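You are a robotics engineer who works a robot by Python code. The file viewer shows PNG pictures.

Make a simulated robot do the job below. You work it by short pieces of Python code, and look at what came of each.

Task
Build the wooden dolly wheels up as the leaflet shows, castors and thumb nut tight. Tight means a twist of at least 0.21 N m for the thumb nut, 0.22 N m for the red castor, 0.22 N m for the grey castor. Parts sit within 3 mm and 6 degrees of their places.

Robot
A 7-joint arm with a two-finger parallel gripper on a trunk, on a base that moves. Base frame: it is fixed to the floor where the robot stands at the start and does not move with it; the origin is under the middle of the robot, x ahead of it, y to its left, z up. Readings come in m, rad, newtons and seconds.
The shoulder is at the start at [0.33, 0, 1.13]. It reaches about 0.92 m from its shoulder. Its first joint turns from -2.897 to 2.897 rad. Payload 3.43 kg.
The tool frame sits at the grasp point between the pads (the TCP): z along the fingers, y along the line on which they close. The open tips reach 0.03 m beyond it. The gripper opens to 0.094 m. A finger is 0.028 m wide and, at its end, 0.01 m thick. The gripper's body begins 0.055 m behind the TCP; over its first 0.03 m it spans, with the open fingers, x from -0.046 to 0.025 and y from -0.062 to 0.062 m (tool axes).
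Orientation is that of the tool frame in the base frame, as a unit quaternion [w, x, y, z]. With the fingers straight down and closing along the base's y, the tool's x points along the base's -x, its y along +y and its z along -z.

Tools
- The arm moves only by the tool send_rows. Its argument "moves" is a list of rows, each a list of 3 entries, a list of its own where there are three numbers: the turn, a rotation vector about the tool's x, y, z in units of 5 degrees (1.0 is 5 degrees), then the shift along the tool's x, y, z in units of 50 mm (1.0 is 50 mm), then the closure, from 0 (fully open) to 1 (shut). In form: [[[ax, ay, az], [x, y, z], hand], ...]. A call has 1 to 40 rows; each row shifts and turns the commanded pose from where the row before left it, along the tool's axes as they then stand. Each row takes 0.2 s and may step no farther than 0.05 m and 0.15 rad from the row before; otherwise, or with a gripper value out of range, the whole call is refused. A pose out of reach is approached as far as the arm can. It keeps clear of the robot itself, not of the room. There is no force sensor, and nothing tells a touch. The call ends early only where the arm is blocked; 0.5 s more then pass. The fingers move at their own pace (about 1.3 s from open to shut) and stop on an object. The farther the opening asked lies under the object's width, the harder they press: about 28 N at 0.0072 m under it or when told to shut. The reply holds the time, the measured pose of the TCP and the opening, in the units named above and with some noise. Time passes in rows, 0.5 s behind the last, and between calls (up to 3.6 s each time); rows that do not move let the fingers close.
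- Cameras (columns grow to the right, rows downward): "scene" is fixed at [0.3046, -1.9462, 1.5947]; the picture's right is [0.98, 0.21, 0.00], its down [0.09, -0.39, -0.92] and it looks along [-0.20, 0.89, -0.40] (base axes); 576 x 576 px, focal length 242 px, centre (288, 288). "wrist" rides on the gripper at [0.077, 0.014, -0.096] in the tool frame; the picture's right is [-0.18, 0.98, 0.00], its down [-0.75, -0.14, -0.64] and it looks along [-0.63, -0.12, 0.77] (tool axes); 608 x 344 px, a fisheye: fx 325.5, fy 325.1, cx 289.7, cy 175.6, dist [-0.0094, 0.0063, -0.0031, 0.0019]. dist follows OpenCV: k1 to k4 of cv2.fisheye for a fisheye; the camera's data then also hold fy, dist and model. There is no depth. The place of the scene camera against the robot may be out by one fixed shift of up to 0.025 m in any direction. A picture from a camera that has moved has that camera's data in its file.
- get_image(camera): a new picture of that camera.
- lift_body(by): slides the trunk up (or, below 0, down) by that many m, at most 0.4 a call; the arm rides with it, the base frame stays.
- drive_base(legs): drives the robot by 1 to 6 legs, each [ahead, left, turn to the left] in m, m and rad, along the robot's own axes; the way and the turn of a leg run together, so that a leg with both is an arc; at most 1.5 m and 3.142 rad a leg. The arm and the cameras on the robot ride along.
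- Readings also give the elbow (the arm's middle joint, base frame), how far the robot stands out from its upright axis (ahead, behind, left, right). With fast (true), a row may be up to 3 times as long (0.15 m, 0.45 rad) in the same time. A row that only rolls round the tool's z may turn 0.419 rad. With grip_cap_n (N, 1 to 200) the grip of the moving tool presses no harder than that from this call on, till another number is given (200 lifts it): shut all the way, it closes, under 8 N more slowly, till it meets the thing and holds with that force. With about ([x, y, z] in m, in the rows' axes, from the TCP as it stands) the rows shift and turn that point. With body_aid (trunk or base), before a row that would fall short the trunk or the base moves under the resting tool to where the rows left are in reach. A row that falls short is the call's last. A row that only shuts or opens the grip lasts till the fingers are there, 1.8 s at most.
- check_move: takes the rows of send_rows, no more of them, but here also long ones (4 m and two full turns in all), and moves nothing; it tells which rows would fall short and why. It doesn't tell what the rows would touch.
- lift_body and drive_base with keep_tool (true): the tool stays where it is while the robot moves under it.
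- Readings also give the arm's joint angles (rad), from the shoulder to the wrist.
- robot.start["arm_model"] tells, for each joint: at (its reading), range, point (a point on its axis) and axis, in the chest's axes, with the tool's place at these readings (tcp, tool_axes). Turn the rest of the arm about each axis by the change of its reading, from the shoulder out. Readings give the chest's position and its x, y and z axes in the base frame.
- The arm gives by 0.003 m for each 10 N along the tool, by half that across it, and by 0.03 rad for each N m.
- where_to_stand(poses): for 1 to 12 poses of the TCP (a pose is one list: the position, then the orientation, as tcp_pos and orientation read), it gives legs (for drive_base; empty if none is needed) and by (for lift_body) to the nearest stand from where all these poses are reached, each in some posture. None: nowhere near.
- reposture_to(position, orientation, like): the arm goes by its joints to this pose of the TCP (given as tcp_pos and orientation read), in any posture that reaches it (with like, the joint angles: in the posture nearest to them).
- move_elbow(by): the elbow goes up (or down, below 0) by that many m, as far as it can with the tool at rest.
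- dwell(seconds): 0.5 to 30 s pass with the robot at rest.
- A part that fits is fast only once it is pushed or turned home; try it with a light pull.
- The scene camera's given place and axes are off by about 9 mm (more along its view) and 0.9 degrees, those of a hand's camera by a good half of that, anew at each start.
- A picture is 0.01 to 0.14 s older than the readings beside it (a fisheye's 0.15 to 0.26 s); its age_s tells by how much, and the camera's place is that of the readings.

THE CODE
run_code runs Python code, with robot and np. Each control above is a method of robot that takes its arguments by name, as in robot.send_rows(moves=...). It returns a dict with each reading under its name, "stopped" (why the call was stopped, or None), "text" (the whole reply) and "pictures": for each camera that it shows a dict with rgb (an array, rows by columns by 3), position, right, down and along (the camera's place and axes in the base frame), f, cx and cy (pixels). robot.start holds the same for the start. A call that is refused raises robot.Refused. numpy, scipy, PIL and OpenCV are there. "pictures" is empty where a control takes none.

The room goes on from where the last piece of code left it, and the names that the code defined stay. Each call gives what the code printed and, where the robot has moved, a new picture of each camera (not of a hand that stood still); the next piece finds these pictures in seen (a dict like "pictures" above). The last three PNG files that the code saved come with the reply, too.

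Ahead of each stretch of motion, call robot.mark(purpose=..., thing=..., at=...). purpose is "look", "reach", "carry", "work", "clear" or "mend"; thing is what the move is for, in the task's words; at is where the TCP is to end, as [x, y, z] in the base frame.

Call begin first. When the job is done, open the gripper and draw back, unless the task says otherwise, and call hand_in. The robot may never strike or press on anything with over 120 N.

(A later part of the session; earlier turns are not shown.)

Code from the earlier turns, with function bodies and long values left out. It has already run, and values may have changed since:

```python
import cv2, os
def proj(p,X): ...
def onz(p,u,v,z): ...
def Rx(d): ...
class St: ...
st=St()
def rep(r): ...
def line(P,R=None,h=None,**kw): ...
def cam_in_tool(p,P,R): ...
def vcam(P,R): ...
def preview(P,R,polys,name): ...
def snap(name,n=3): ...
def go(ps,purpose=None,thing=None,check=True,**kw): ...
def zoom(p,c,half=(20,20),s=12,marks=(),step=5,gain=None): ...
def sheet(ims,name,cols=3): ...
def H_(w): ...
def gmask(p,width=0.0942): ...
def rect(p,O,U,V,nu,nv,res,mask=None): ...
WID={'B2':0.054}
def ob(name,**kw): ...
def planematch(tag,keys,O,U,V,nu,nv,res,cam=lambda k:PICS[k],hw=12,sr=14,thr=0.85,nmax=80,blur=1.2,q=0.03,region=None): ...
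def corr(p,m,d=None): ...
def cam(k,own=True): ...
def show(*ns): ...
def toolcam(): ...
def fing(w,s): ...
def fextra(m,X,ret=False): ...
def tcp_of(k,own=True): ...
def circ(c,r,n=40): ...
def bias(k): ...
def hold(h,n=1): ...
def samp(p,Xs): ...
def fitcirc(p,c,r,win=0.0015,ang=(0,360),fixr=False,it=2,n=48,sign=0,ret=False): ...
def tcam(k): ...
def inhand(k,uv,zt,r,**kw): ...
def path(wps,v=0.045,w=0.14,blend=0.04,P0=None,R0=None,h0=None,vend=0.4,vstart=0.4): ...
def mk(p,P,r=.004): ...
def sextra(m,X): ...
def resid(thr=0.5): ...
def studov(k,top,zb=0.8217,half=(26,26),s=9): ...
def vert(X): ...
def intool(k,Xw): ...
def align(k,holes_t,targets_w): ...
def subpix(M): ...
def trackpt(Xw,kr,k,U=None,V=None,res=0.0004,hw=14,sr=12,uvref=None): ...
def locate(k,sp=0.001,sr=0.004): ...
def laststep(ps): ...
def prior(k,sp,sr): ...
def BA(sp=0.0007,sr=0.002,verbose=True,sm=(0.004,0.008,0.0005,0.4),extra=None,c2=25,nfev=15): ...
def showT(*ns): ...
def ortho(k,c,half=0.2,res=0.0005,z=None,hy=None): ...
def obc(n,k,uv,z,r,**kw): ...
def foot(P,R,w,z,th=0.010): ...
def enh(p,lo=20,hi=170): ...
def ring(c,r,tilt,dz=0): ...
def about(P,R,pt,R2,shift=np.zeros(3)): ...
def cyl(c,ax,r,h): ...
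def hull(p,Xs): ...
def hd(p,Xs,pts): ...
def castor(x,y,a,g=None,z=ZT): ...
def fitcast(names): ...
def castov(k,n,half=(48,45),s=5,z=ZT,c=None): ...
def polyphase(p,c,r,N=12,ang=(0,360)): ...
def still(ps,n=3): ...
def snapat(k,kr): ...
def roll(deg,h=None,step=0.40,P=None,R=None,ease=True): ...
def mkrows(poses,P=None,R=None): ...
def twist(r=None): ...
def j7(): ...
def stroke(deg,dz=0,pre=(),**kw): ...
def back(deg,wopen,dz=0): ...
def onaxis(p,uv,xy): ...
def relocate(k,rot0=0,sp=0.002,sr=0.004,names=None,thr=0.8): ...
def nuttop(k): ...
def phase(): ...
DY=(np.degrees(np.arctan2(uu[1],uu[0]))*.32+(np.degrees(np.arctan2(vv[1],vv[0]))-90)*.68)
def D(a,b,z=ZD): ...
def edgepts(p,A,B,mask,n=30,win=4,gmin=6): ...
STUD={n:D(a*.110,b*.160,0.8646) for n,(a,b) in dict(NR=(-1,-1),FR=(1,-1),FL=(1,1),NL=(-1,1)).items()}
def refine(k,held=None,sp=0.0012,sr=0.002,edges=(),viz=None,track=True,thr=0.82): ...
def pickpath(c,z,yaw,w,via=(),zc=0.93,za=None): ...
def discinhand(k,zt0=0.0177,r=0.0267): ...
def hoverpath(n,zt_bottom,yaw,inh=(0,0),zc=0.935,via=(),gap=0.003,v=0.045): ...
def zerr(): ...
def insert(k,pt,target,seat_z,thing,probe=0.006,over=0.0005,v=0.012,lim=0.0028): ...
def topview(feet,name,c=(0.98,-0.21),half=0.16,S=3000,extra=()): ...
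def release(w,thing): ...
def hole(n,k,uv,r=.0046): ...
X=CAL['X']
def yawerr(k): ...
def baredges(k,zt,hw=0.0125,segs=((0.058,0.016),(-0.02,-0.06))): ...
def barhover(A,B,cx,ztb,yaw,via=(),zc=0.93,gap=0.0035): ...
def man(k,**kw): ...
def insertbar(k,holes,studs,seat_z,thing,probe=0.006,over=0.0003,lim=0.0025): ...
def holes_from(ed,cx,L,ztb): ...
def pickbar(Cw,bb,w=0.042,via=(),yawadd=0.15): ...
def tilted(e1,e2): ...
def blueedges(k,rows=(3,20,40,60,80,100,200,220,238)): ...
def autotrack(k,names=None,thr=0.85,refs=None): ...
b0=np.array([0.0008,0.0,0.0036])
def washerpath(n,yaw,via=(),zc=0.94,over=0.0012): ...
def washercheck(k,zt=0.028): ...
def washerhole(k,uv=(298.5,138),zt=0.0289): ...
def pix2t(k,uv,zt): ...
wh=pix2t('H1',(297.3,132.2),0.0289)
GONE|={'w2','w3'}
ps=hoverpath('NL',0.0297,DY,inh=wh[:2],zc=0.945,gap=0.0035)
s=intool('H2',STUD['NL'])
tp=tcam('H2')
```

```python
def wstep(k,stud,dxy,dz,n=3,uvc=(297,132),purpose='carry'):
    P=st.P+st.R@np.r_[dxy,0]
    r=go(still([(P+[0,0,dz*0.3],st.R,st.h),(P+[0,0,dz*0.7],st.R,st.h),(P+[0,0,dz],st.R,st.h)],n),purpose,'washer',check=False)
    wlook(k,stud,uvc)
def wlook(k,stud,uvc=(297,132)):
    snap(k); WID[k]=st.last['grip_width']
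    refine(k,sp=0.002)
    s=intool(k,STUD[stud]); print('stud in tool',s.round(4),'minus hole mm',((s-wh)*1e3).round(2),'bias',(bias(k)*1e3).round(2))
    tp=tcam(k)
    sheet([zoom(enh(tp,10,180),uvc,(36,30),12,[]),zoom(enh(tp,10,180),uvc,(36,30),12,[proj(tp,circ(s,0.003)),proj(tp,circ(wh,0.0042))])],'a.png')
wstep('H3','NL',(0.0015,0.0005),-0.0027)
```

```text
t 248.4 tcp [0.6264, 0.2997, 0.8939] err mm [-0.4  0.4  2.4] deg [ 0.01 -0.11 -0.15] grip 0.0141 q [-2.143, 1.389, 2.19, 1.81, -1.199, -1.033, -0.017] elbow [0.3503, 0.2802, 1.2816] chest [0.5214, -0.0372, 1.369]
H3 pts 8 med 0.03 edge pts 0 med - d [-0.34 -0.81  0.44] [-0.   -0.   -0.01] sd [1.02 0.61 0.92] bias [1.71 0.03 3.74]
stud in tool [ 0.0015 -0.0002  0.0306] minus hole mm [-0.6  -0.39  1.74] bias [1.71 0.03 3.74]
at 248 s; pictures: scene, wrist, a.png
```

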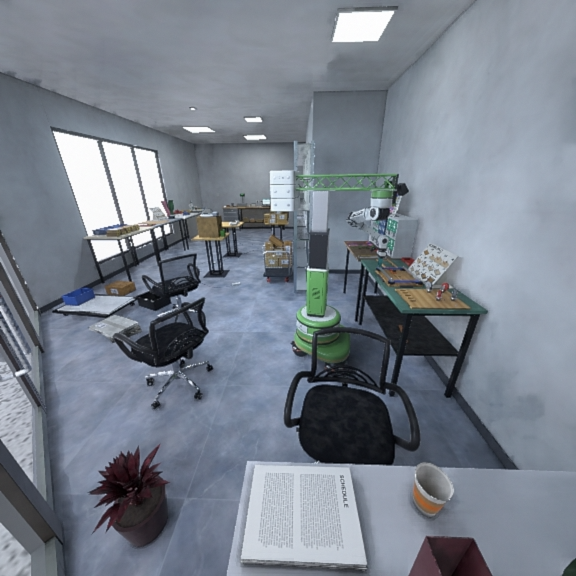

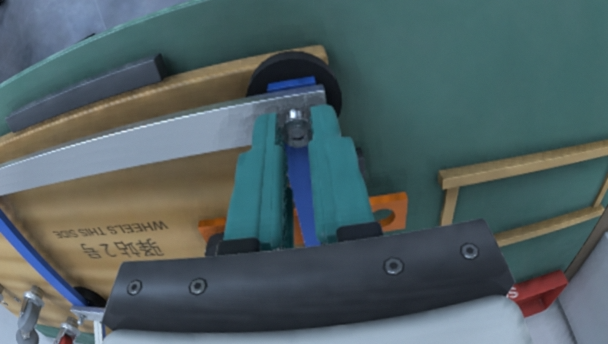

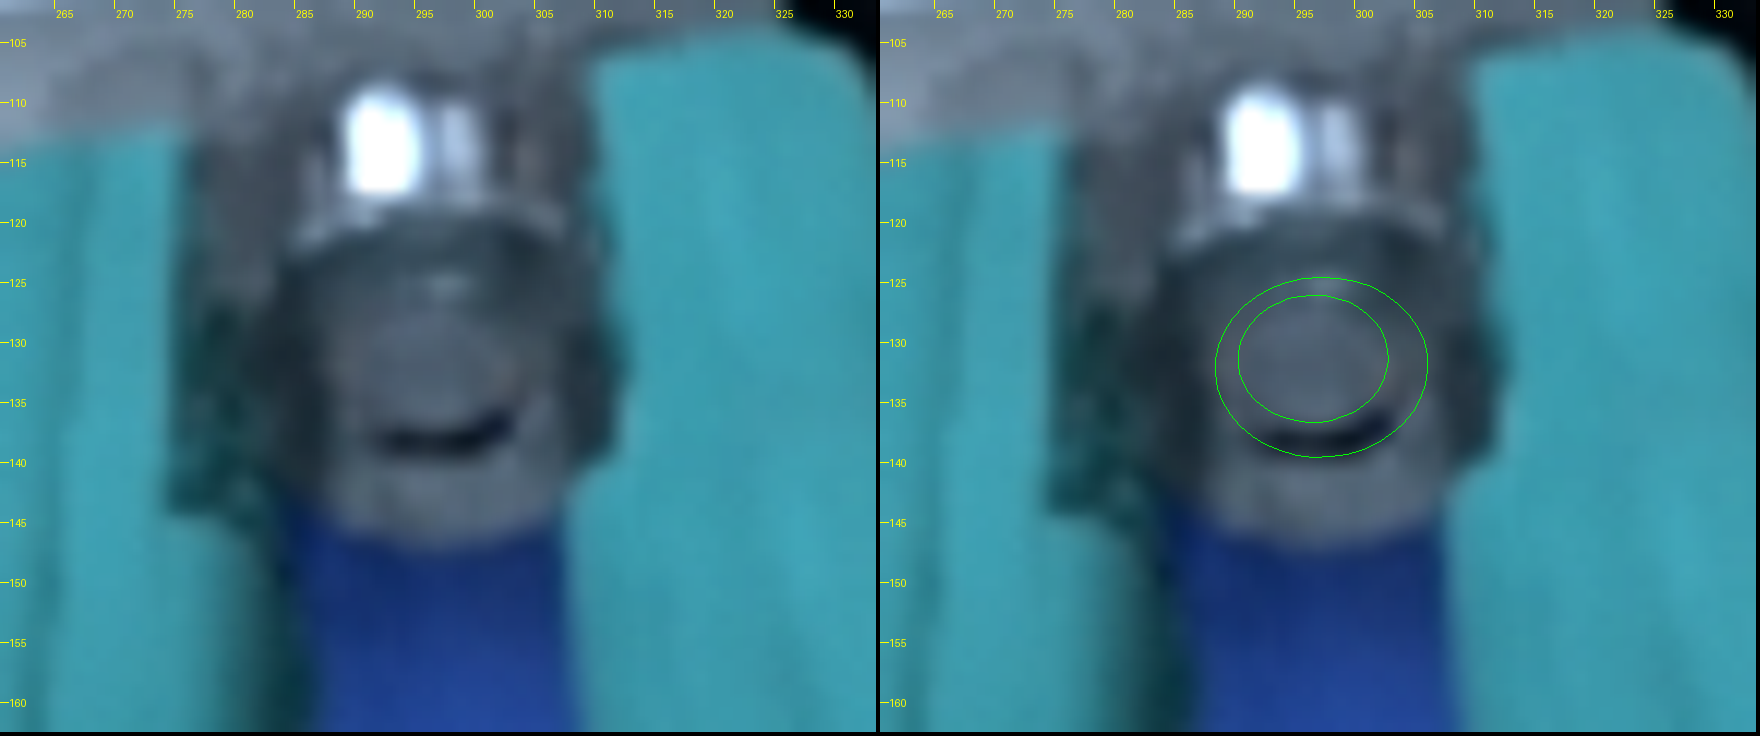

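```python
wstep('H4','NL',(-0.0004,-0.0005),-0.004,n=2)
```

```text
t 249.5 tcp [0.6272, 0.2994, 0.8918] err mm [-0.1  0.5  4.3] deg [ 0.13 -0.1  -0.15] grip 0.0141 q [-2.135, 1.389, 2.201, 1.808, -1.196, -1.023, -0.026] elbow [0.3534, 0.2822, 1.2814] chest [0.5201, -0.0376, 1.3682]
H4 pts 8 med 0.03 edge pts 0 med - d [-0.54 -0.44  0.77] [-0.01 -0.   -0.02] sd [1.03 0.6  0.91] bias [ 1.66 -0.85  4.5 ]
stud in tool [0.0017 0.0011 0.0274] minus hole mm [-0.39  0.88 -1.5 ] bias [ 1.66 -0.85  4.5 ]
at 250 s; pictures: scene, wrist, a.png
```

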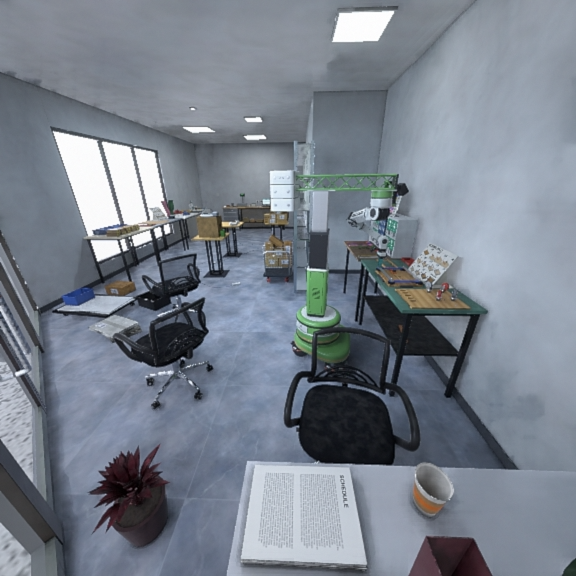

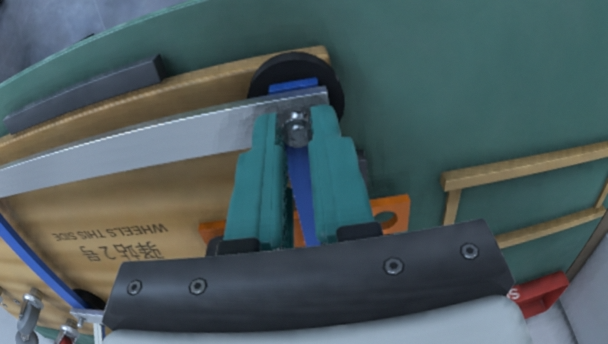

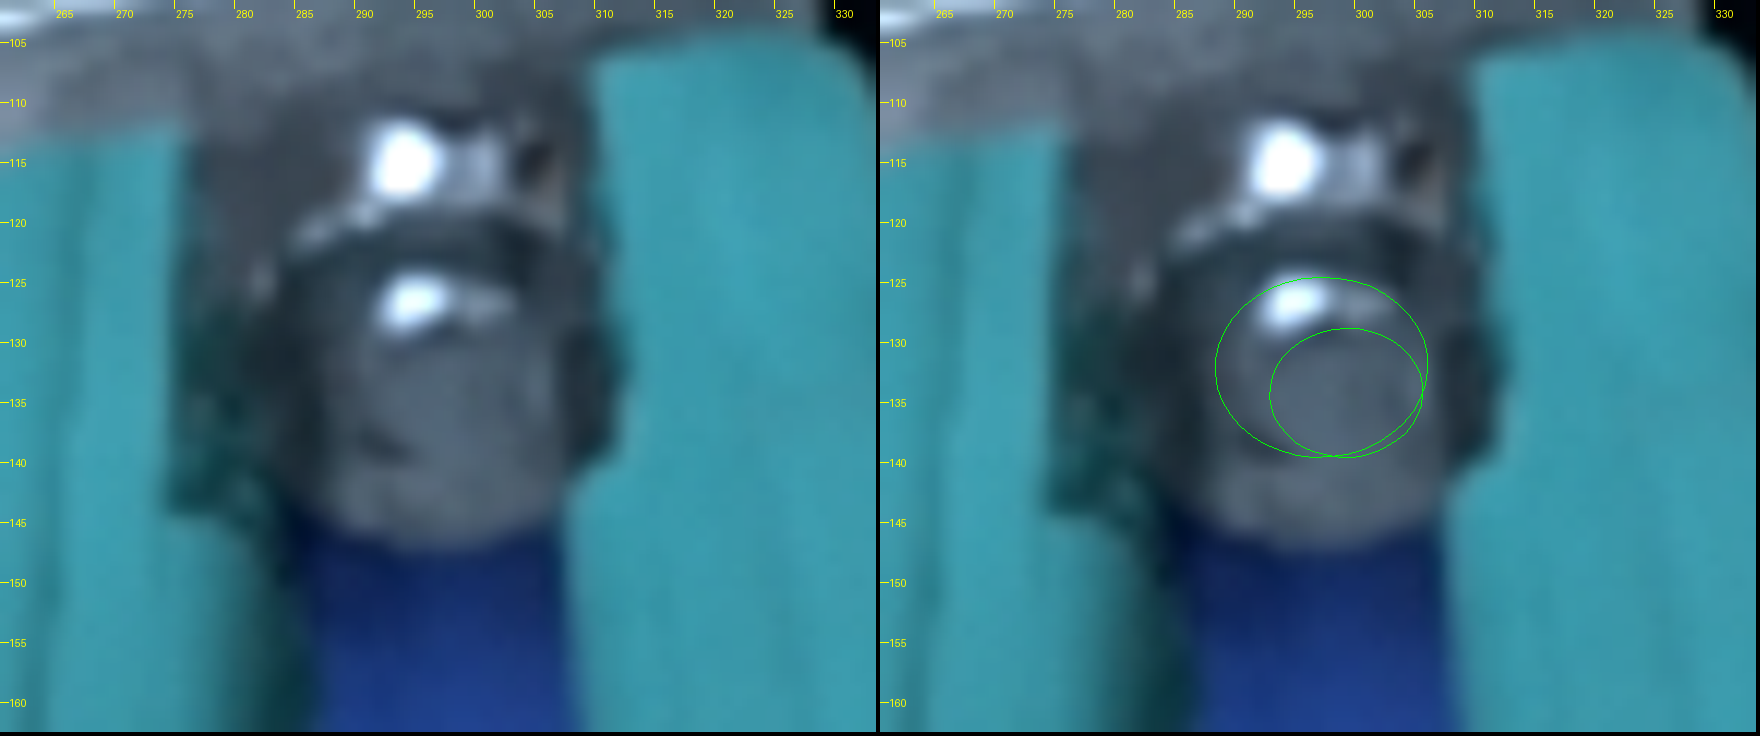

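```python
r=go(line(st.P+st.R@np.array([0,0.0005,0])+[0,0,-0.0085],v=0.006),'carry','washer',check=False)
release(0.026,'washer')
snap('H5'); WID['H5']=st.last['grip_width']
bsave=b0.copy(); b0=np.array([-0.0002,-0.0012,0.0036])
ps=washerpath('w5',DY,zc=0.955)
b0=bsave
print(len(ps)); 
r=go(ps,'reach','washer')
snap('I0'); WID['I0']=st.last['grip_width']
o=washercheck('I0')
sheet([zoom(enh(tcam('H5'),10,180),(297,137),(36,30),9,[]),zoom(enh(tcam('I0'),10,180),(297,137),(36,30),9,[proj(tcam('I0'),circ(o[0],o[1]))])],'a.png')
```

```text
t 250.3 tcp [0.6282, 0.3, 0.8819] err mm [1.  0.6 2.9] deg [ 0.01 -0.11 -0.15] grip 0.0141 q [-2.131, 1.372, 2.21, 1.785, -1.189, -1.014, -0.019] elbow [0.3552, 0.2818, 1.2718] chest [0.5201, -0.0378, 1.3682]
28
t 257.2 tcp [1.0533, -0.3066, 0.8393] err mm [-1.7 -2.5  5. ] deg [ 0.01 -0.11 -0.15] grip 0.026 q [0.066, 0.995, 1.312, 0.578, -1.038, -1.225, -0.85] elbow [0.8333, -0.0948, 1.1757] chest [0.5203, -0.038, 1.3678]
washer [0.     0.0018 0.028 ] dia 16.1 zerr 5.0 pic bias [-0.3 -2.2  4.3]
at 257 s; pictures: scene, wrist, a.png
```

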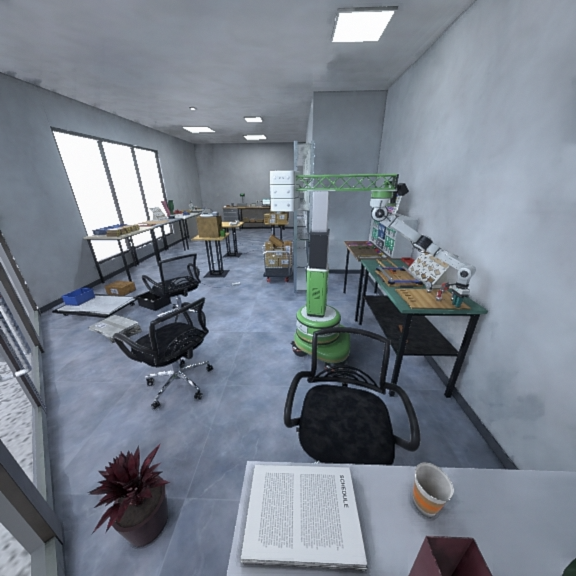

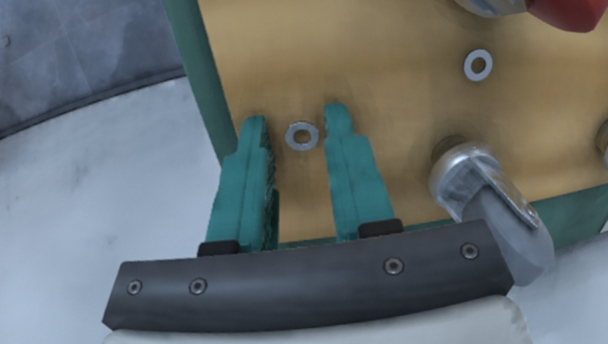

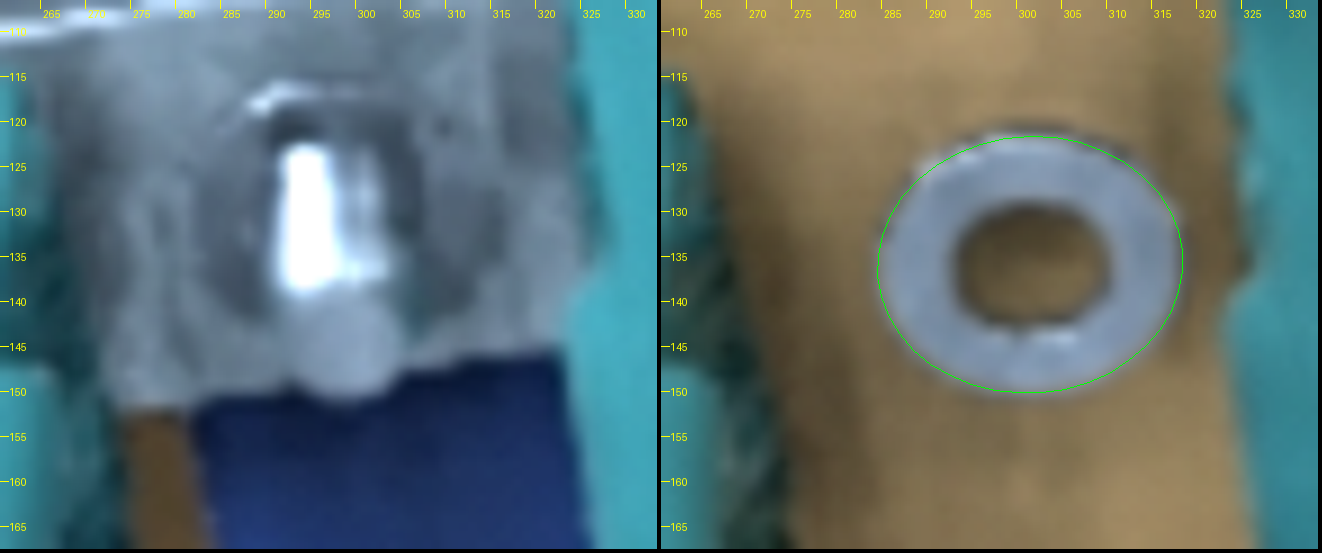

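```python
r=go(hold(1.0,2),'reach','washer',check=False,grip_cap_n=22)
snap('I1'); WID['I1']=st.last['grip_width']
def holefit(k,uv0=(297.5,135)):
    tp=tcam(k); a=cv2.GaussianBlur(tp['rgb'].astype(float),(0,0),0.6); b=a[...,0]-a[...,2]
    u0,v0=int(uv0[0]),int(uv0[1]); W=b[v0-14:v0+15,u0-14:u0+15]
    m=(W>(W[12:17,12:17].mean()+np.percentile(W,15))/2).astype(np.uint8); n,l=cv2.connectedComponents(m); yy,xx=np.nonzero(l==l[14,14])
    return np.array([xx.mean()+u0-14,yy.mean()+v0-14]),len(xx)
uv,n=holefit('I1'); wh=pix2t('I1',uv,0.0289); print(uv,n,wh)
tp=tcam('I1')
sheet([zoom(enh(tp,10,180),(297,137),(36,30),12,[]),zoom(enh(tp,10,180),(297,137),(36,30),12,[proj(tp,circ(wh,0.0042))])],'a.png')
```

```text
t 258.4 tcp [1.0533, -0.3061, 0.8393] err mm [-1.7 -2.   5. ] deg [ 0.01 -0.11 -0.15] grip 0.0139 q [0.061, 0.993, 1.314, 0.585, -1.037, -1.227, -0.852] elbow [0.8308, -0.0914, 1.1736] chest [0.5202, -0.0379, 1.3678]
[298.055 136.33 ] 200 [-0.0003  0.0001  0.0289]
at 258 s; pictures: scene, wrist, a.png
```

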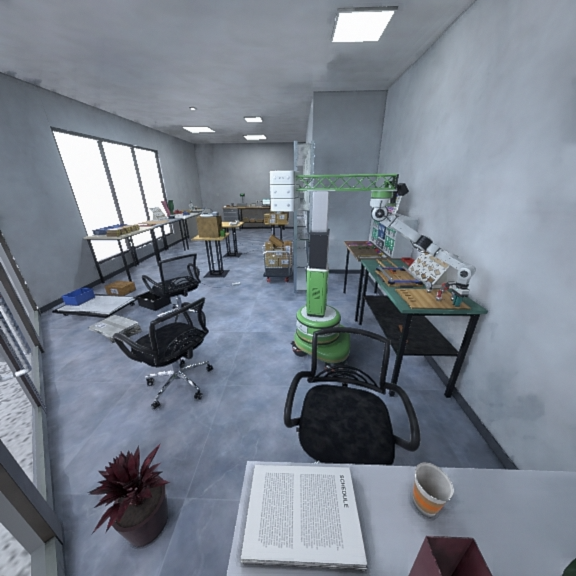

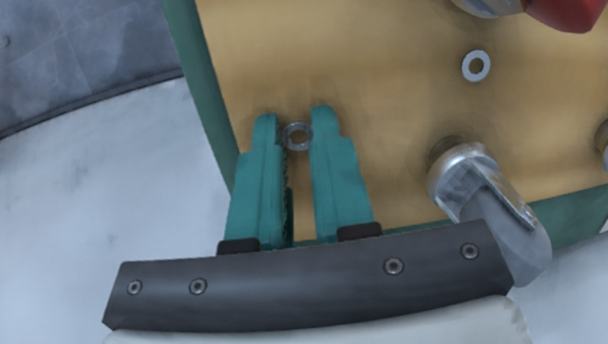

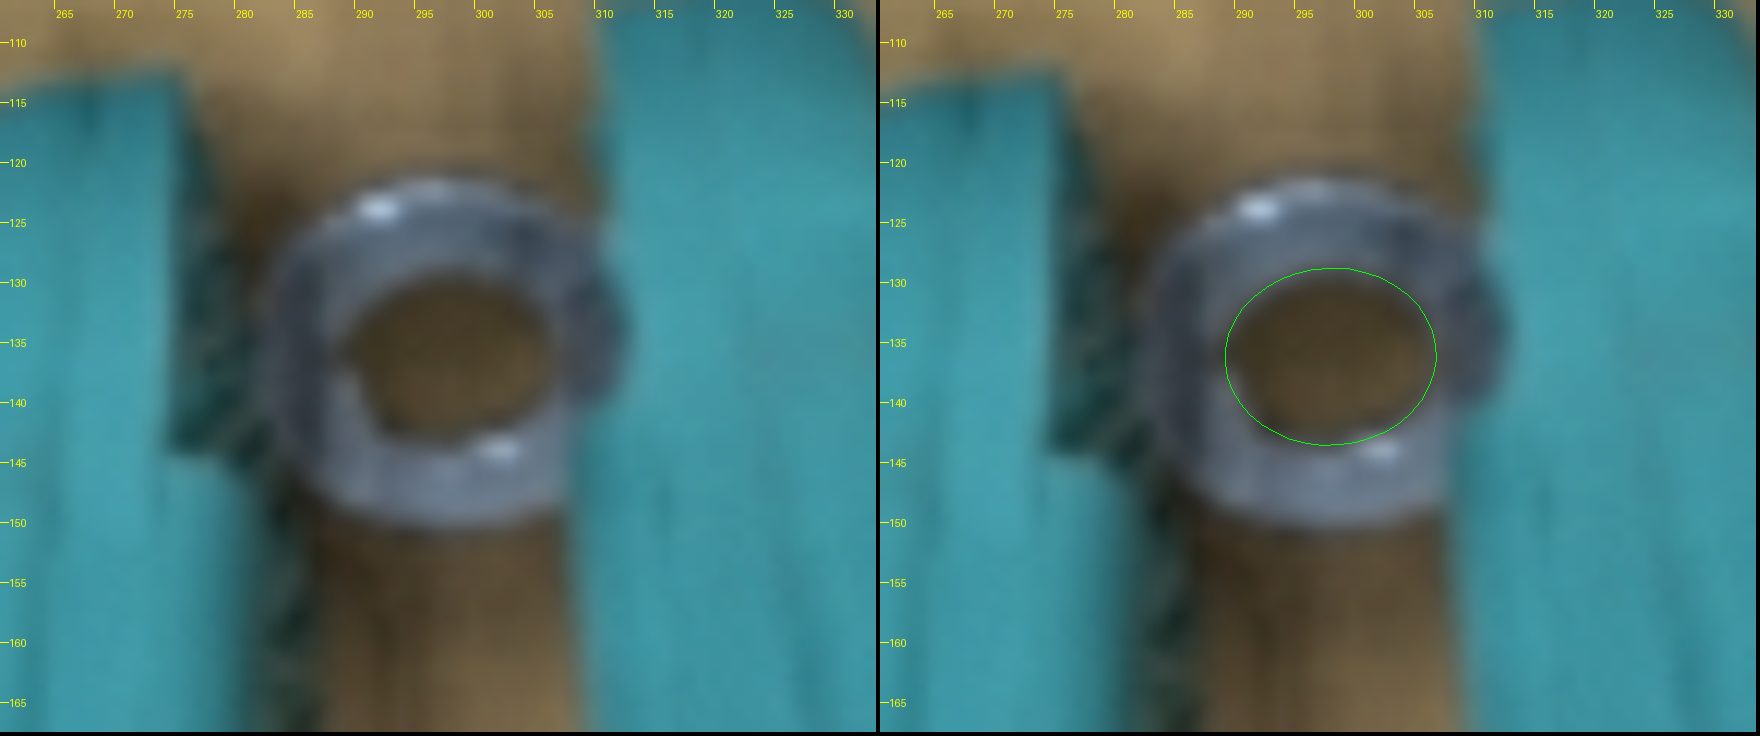

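```python
L=np.array([X[n] for n in X if n.startswith('leaf')]); print(len(L),L.min(0).round(3),L.max(0).round(3))
GONE|={'w5'}
ps=hoverpath('FL',0.0297,DY,inh=wh[:2],zc=0.95,gap=0.0032,via=[(np.array([0.925,-0.02,0.95]),None)])
print(len(ps),min(np.linalg.norm(L-p[0],axis=1).min() for p in ps))
r=go(ps,'carry','washer')
wlook('I2','FL',(297,135))
```

```text
71 [0.915 0.008 0.824] [1.059 0.413 1.047]
25 0.09933533156634188
t 263.5 tcp [0.8429, 0.3406, 0.8973] err mm [ 0.9 -0.3  3.4] deg [ 0.01 -0.11 -0.15] grip 0.0139 q [-1.644, 1.157, 1.791, 1.319, -1.208, -1.272, 0.035] elbow [0.5328, 0.3004, 1.2128] chest [0.5203, -0.0378, 1.3677]
I2 pts 18 med 0.04 edge pts 0 med - d [-1.3  -0.81 -0.24] [ 0.    0.02 -0.03] sd [0.37 0.29 0.44] bias [ 1.31 -0.62  4.35]
stud in tool [0.0002 0.0008 0.0337] minus hole mm [0.42 0.67 4.75] bias [ 1.31 -0.62  4.35]
at 264 s; pictures: scene, wrist, a.png
```

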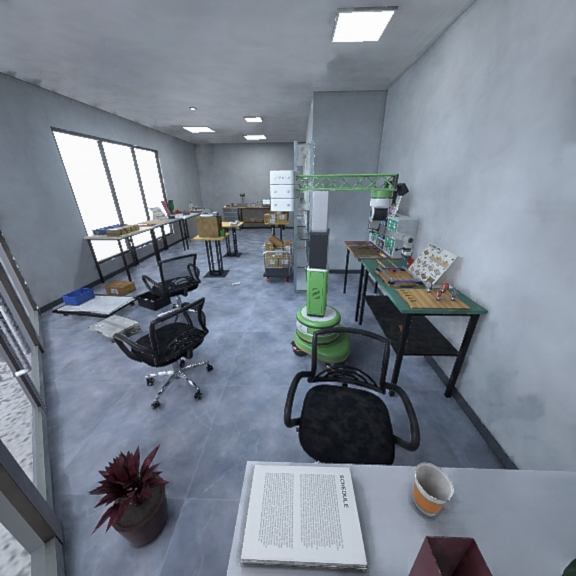

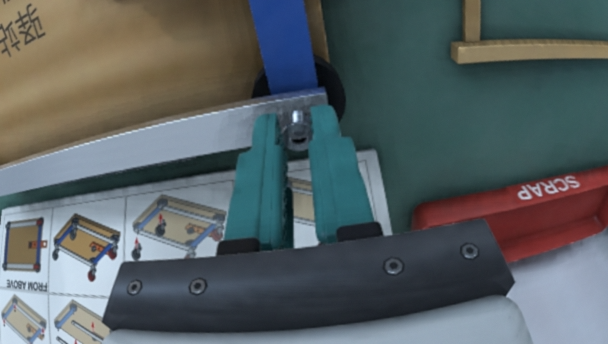

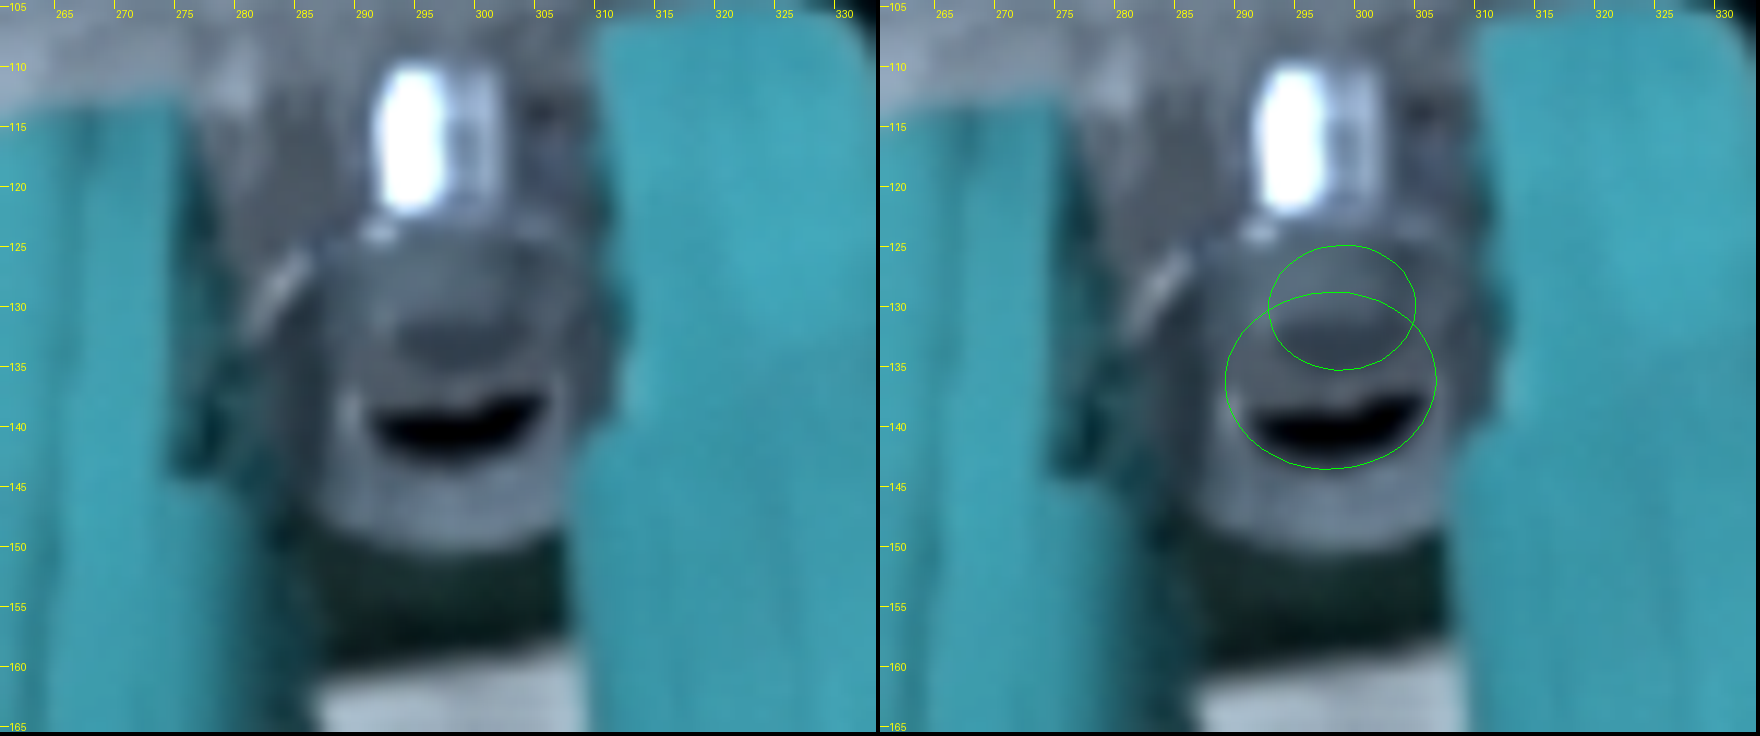

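```python
wstep('I3','FL',(0.0003,0.0004),-0.0036,uvc=(297,135))
```

```text
t 264.8 tcp [0.8411, 0.341, 0.8954] err mm [-0.5 -0.2  5.1] deg [ 0.01 -0.11 -0.15] grip 0.0139 q [-1.641, 1.152, 1.791, 1.309, -1.204, -1.267, 0.04] elbow [0.5362, 0.2985, 1.2078] chest [0.5203, -0.0378, 1.3677]
I3 pts 16 med 0.03 edge pts 0 med - d [-0.91 -0.49  1.38] [-0.    0.02 -0.01] sd [0.37 0.3  0.44] bias [ 2.03 -0.83  4.14]
stud in tool [0.0005 0.0008 0.0298] minus hole mm [0.77 0.65 0.94] bias [ 2.03 -0.83  4.14]
at 265 s; pictures: scene, wrist, a.png
```

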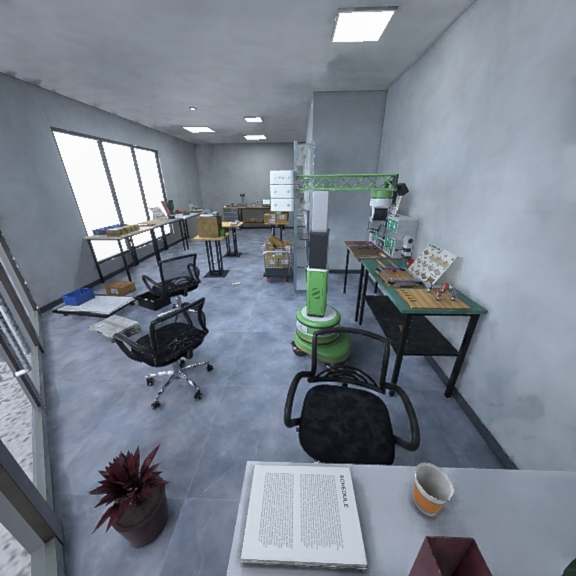

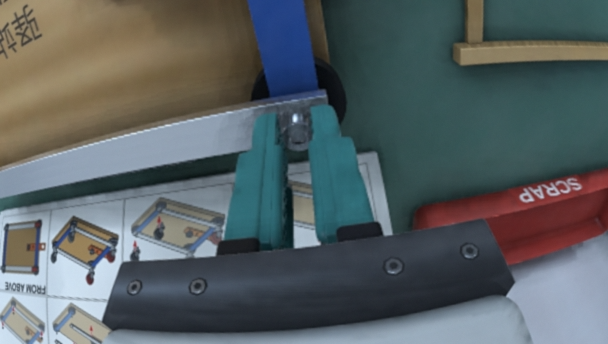

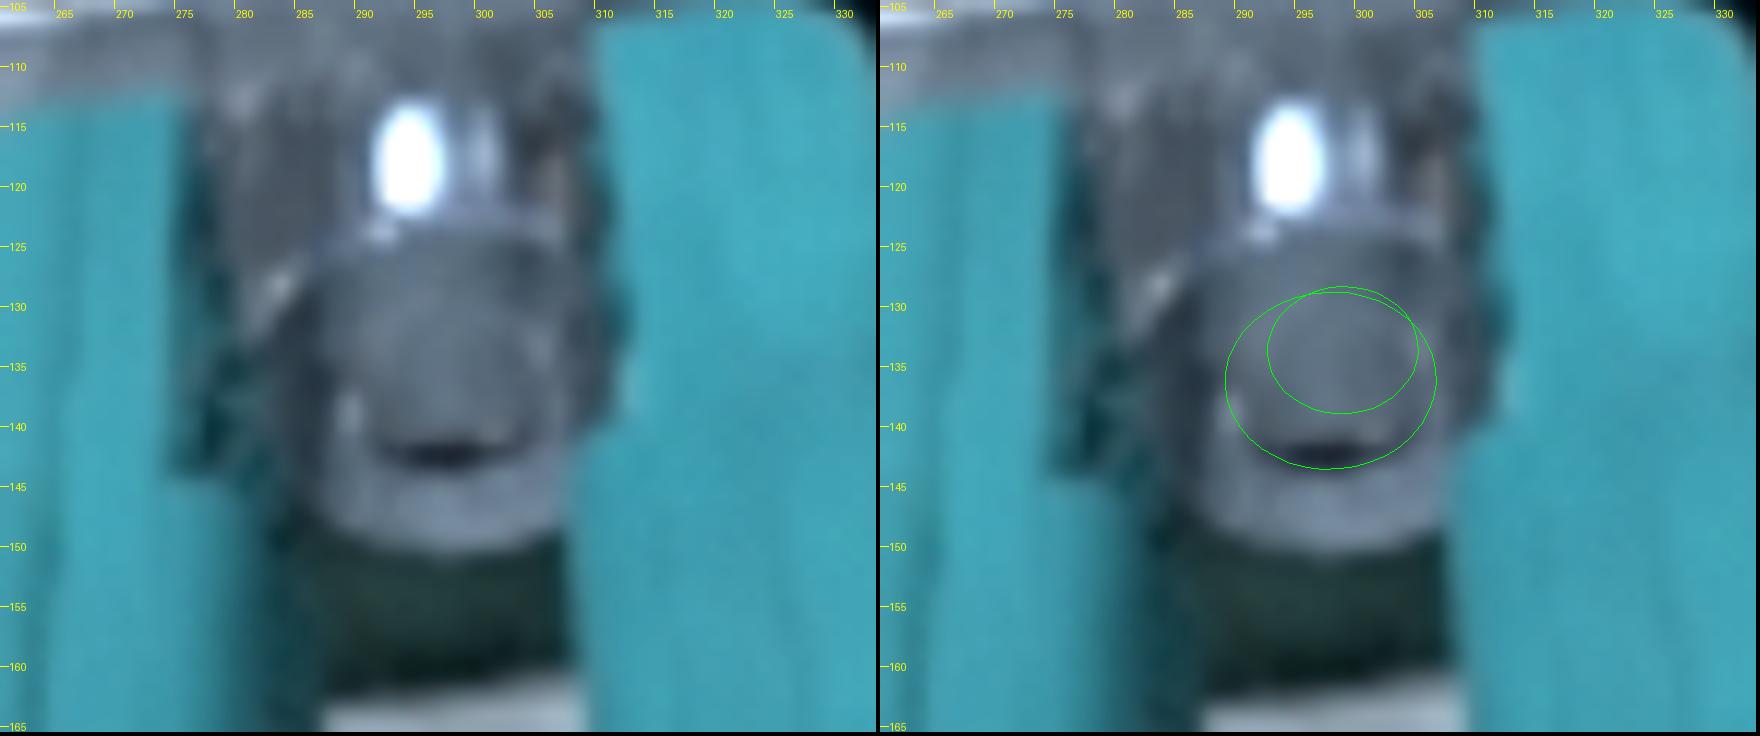

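```python
wstep('I4','FL',(0.0003,0.0003),-0.0036,n=2,uvc=(297,135))
```

```text
t 265.9 tcp [0.8421, 0.3421, 0.8897] err mm [0.9 0.7 3. ] deg [ 0.01 -0.11 -0.15] grip 0.0139 q [-1.641, 1.145, 1.792, 1.302, -1.201, -1.262, 0.044] elbow [0.5344, 0.3, 1.2049] chest [0.5203, -0.0378, 1.3677]
I4 pts 16 med 0.04 edge pts 0 med - d [-1.24 -0.82 -0.51] [ 0.02  0.02 -0.02] sd [0.36 0.3  0.44] bias [ 1.72 -0.97  4.42]
stud in tool [-0.0001  0.0006  0.0265] minus hole mm [ 0.11  0.43 -2.38] bias [ 1.72 -0.97  4.42]
at 266 s; pictures: scene, wrist, a.png
```

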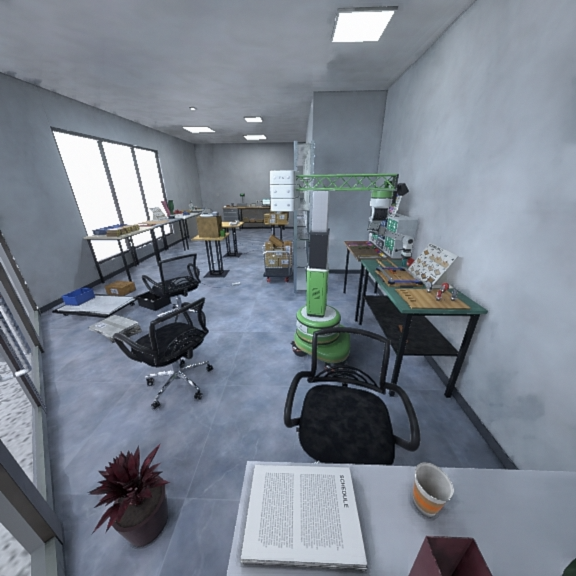

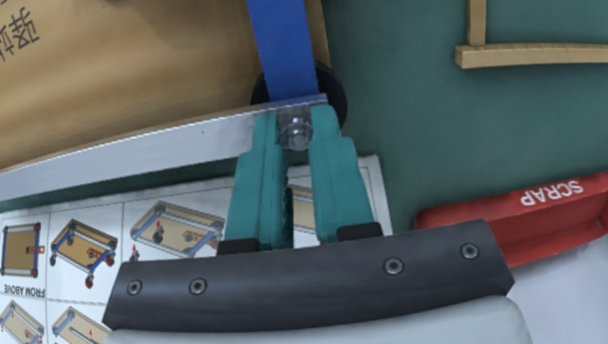

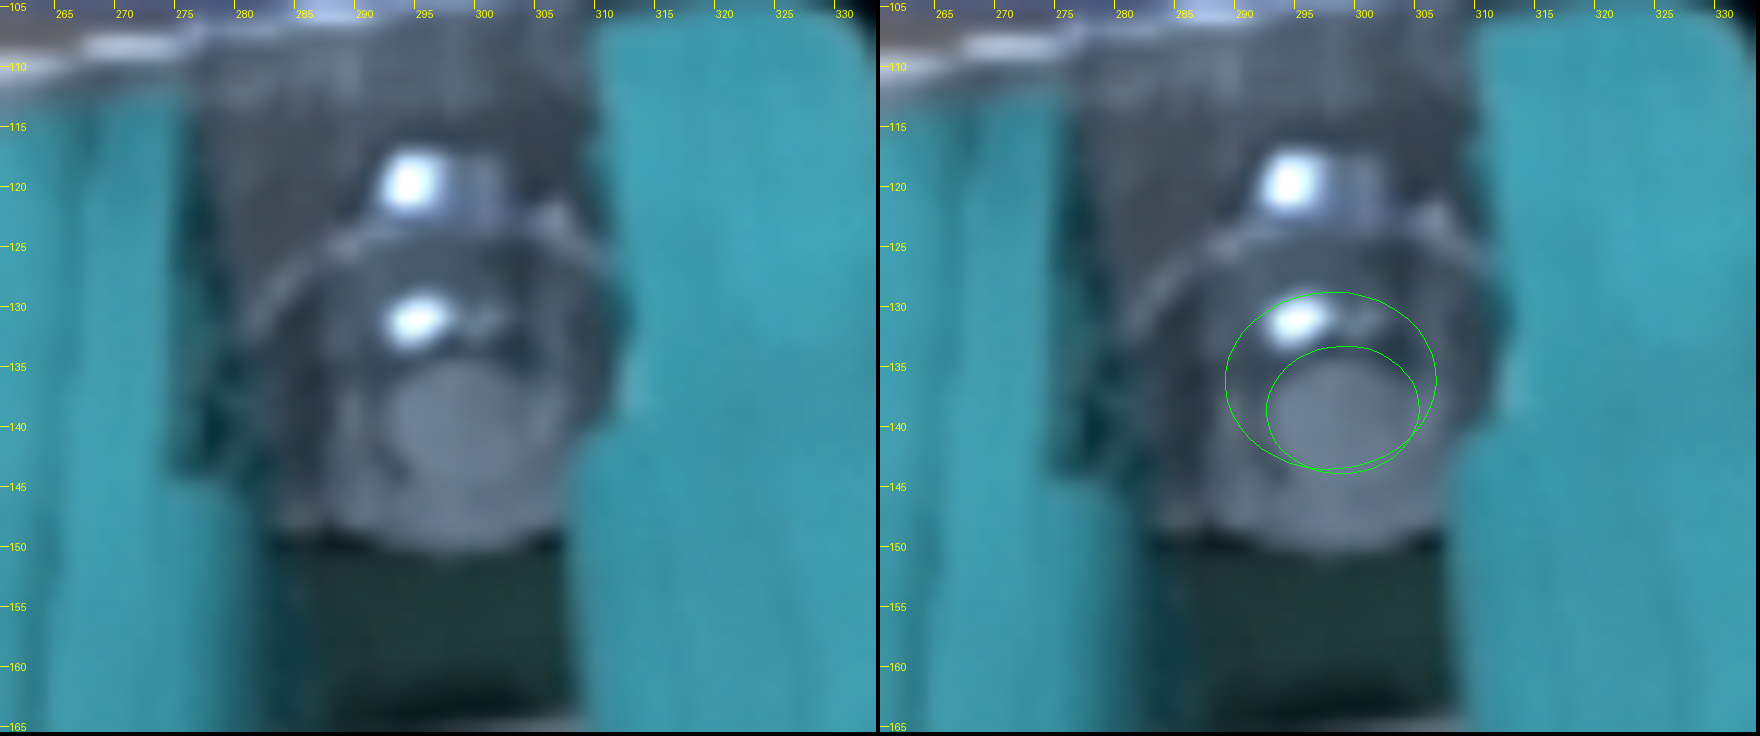

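```python
r=go(line(st.P+st.R@np.array([0,0.0002,0])+[0,0,-0.0076],v=0.006),'carry','washer',check=False)
release(0.026,'washer')
snap('I5'); WID['I5']=st.last['grip_width']
bsave=b0.copy(); b0=np.array([-0.0002,-0.002,0.0036])
ps=washerpath('w4',DY,zc=0.955,via=[(np.array([0.925,-0.02,0.955]),None)])
b0=bsave
print(len(ps)); 
for p in ps[8:]: print(p[0].round(3),end=' ')
r=go(ps,'reach','washer')
snap('J0'); WID['J0']=st.last['grip_width']
o=washercheck('J0')
sheet([zoom(enh(tcam('I5'),10,180),(297,137),(36,30),9,[]),zoom(enh(tcam('J0'),10,180),(297,137),(36,30),9,[proj(tcam('J0'),circ(o[0],o[1]))])],'a.png')
```

```text
t 266.6 tcp [0.8416, 0.341, 0.8832] err mm [ 0.4 -0.6  4.1] deg [ 0.01 -0.11 -0.15] grip 0.0139 q [-1.635, 1.134, 1.794, 1.283, -1.196, -1.253, 0.052] elbow [0.5342, 0.2999, 1.205] chest [0.5203, -0.0378, 1.3677]
25
[0.905 0.065 0.955] [0.915 0.023 0.955] [ 0.926 -0.018  0.955] [ 0.941 -0.058  0.955] [ 0.958 -0.097  0.955] [ 0.975 -0.136  0.955] [ 0.992 -0.175  0.955] [ 1.008 -0.213  0.95 ] [ 1.012 -0.222  0.91 ] [ 1.012 -0.222  0.868] [ 1.012 -0.222  0.846] [ 1.012 -0.222  0.838] [ 1.012 -0.222  0.835] [ 1.012 -0.222  0.834] [ 1.012 -0.222  0.834] [ 1.012 -0.222  0.834] [ 1.012 -0.222  0.834] t 272.7 tcp [1.0105, -0.224, 0.8379] err mm [-1.5 -1.7  3.6] deg [ 0.01 -0.11 -0.15] grip 0.0261 q [-0.326, 0.916, 1.492, 1.063, -0.953, -1.326, -0.976] elbow [0.8133, 0.0243, 1.1439] chest [0.5211, -0.0371, 1.3685]
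washer [0.0007 0.0015 0.028 ] dia 16.22 zerr 3.6 pic bias [ 1.1 -1.4  4.8]
at 273 s; pictures: scene, wrist, a.png
```

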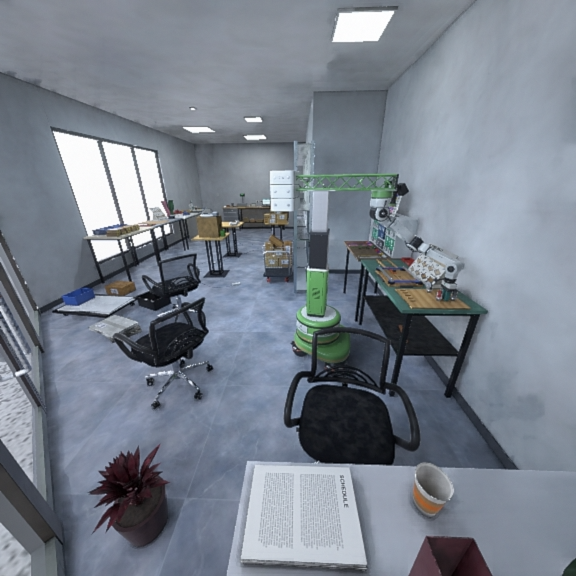

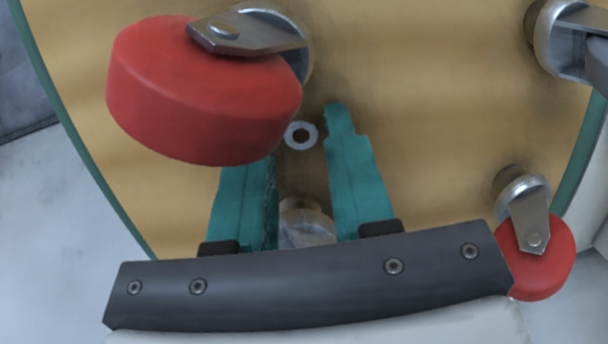

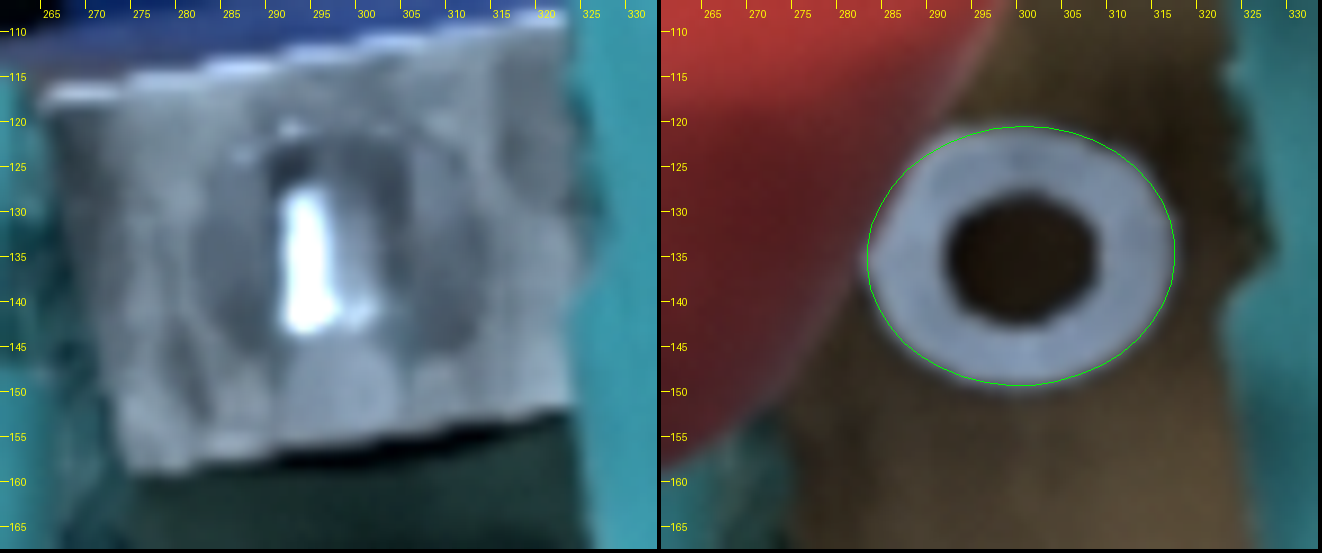

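```python
r=go(hold(1.0,2),'reach','washer',check=False,grip_cap_n=22)
snap('J1'); WID['J1']=st.last['grip_width']
uv,n=holefit('J1'); wh=pix2t('J1',uv,0.0289); print(uv,n,wh)
tp=tcam('J1')
sheet([zoom(enh(tp,10,180),(297,137),(36,30),12,[]),zoom(enh(tp,10,180),(297,137),(36,30),12,[proj(tp,circ(wh,0.0042))])],'a.png')
```

```text
t 273.9 tcp [1.0105, -0.2231, 0.8397] err mm [-1.5 -0.8  5.4] deg [ 0.14 -0.22 -0.14] grip 0.014 q [-0.332, 0.915, 1.494, 1.068, -0.949, -1.328, -0.977] elbow [0.8127, 0.0259, 1.1436] chest [0.5212, -0.0371, 1.3685]
[297.841  135.9949] 195 [-0.      0.0001  0.0289]
at 274 s; pictures: scene, wrist, a.png
```

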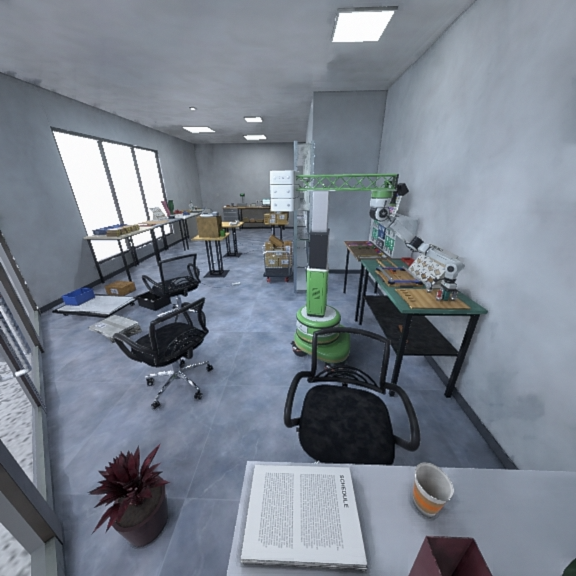

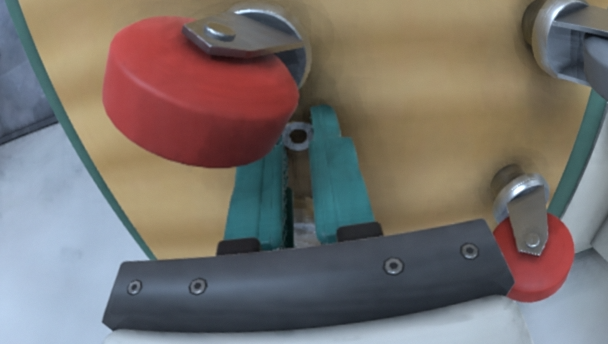

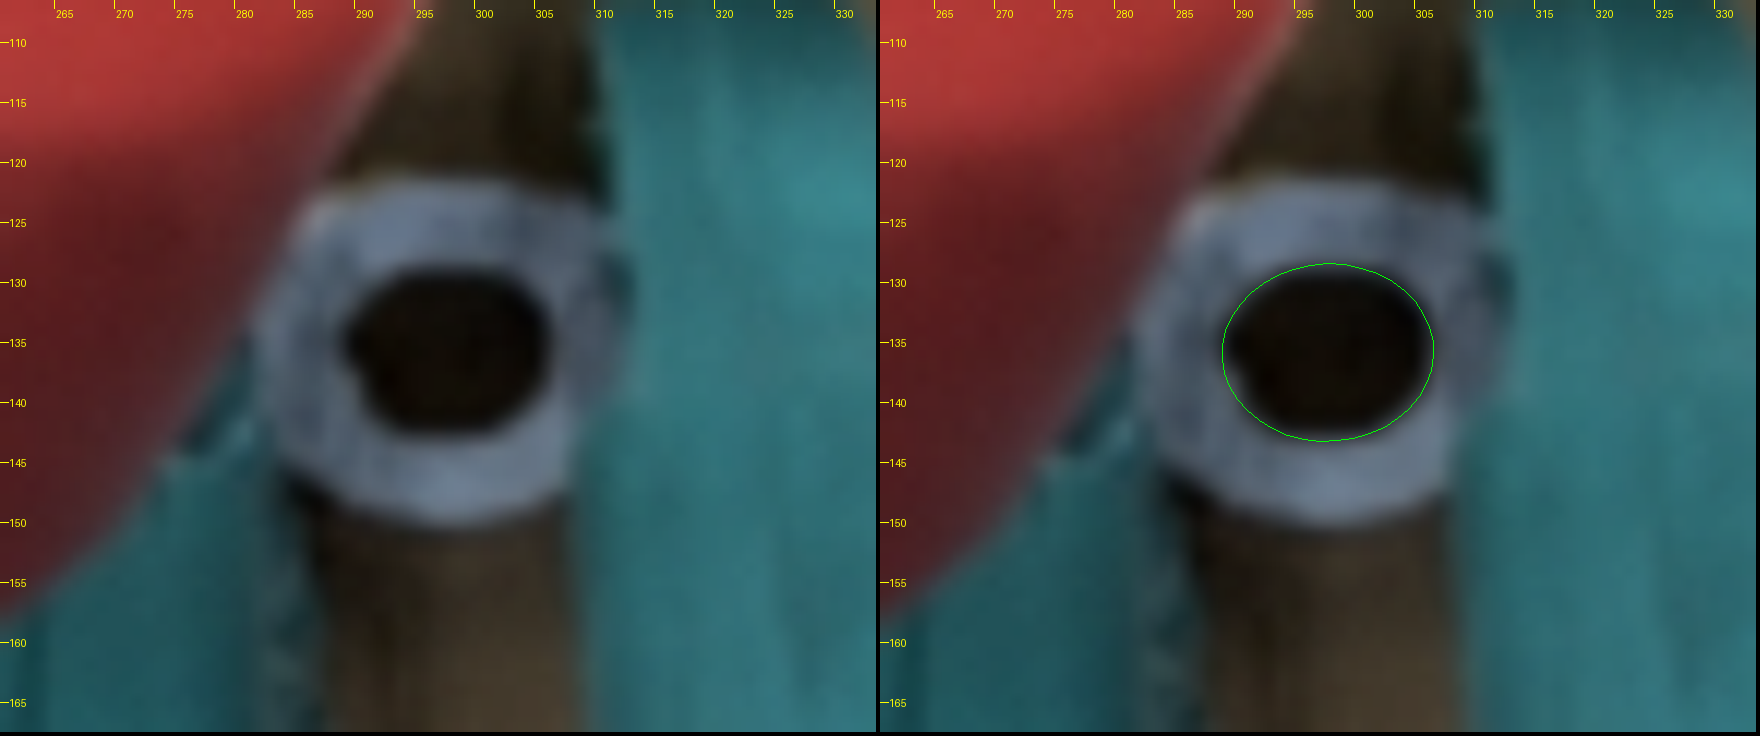

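```python
GONE|={'w4'}
bsave=b0.copy(); b0=np.array([0.0015,-0.0006,0.0041])
ps=hoverpath('FR',0.0297,DY,inh=wh[:2],zc=0.955,gap=0.003)
b0=bsave
r=go(ps,'carry','washer')
wlook('J2','FR',(297,135))
```

```text
t 277.4 tcp [0.9019, 0.0276, 0.898] err mm [-0.9  0.1  4.8] deg [ 0.01 -0.11 -0.15] grip 0.014 q [-1.232, 1.007, 1.822, 1.74, -0.967, -1.452, -0.806] elbow [0.6561, 0.2439, 1.1612] chest [0.5211, -0.037, 1.3686]
J2 pts 11 med 0.04 edge pts 0 med - d [ 0.05 -0.46  0.41] [-0. -0. -0.] sd [0.49 0.43 0.52] bias [ 1.42 -1.26  4.52]
stud in tool [-0.0002  0.0007  0.0331] minus hole mm [-0.2   0.62  4.22] bias [ 1.42 -1.26  4.52]
at 277 s; pictures: scene, wrist, a.png
```

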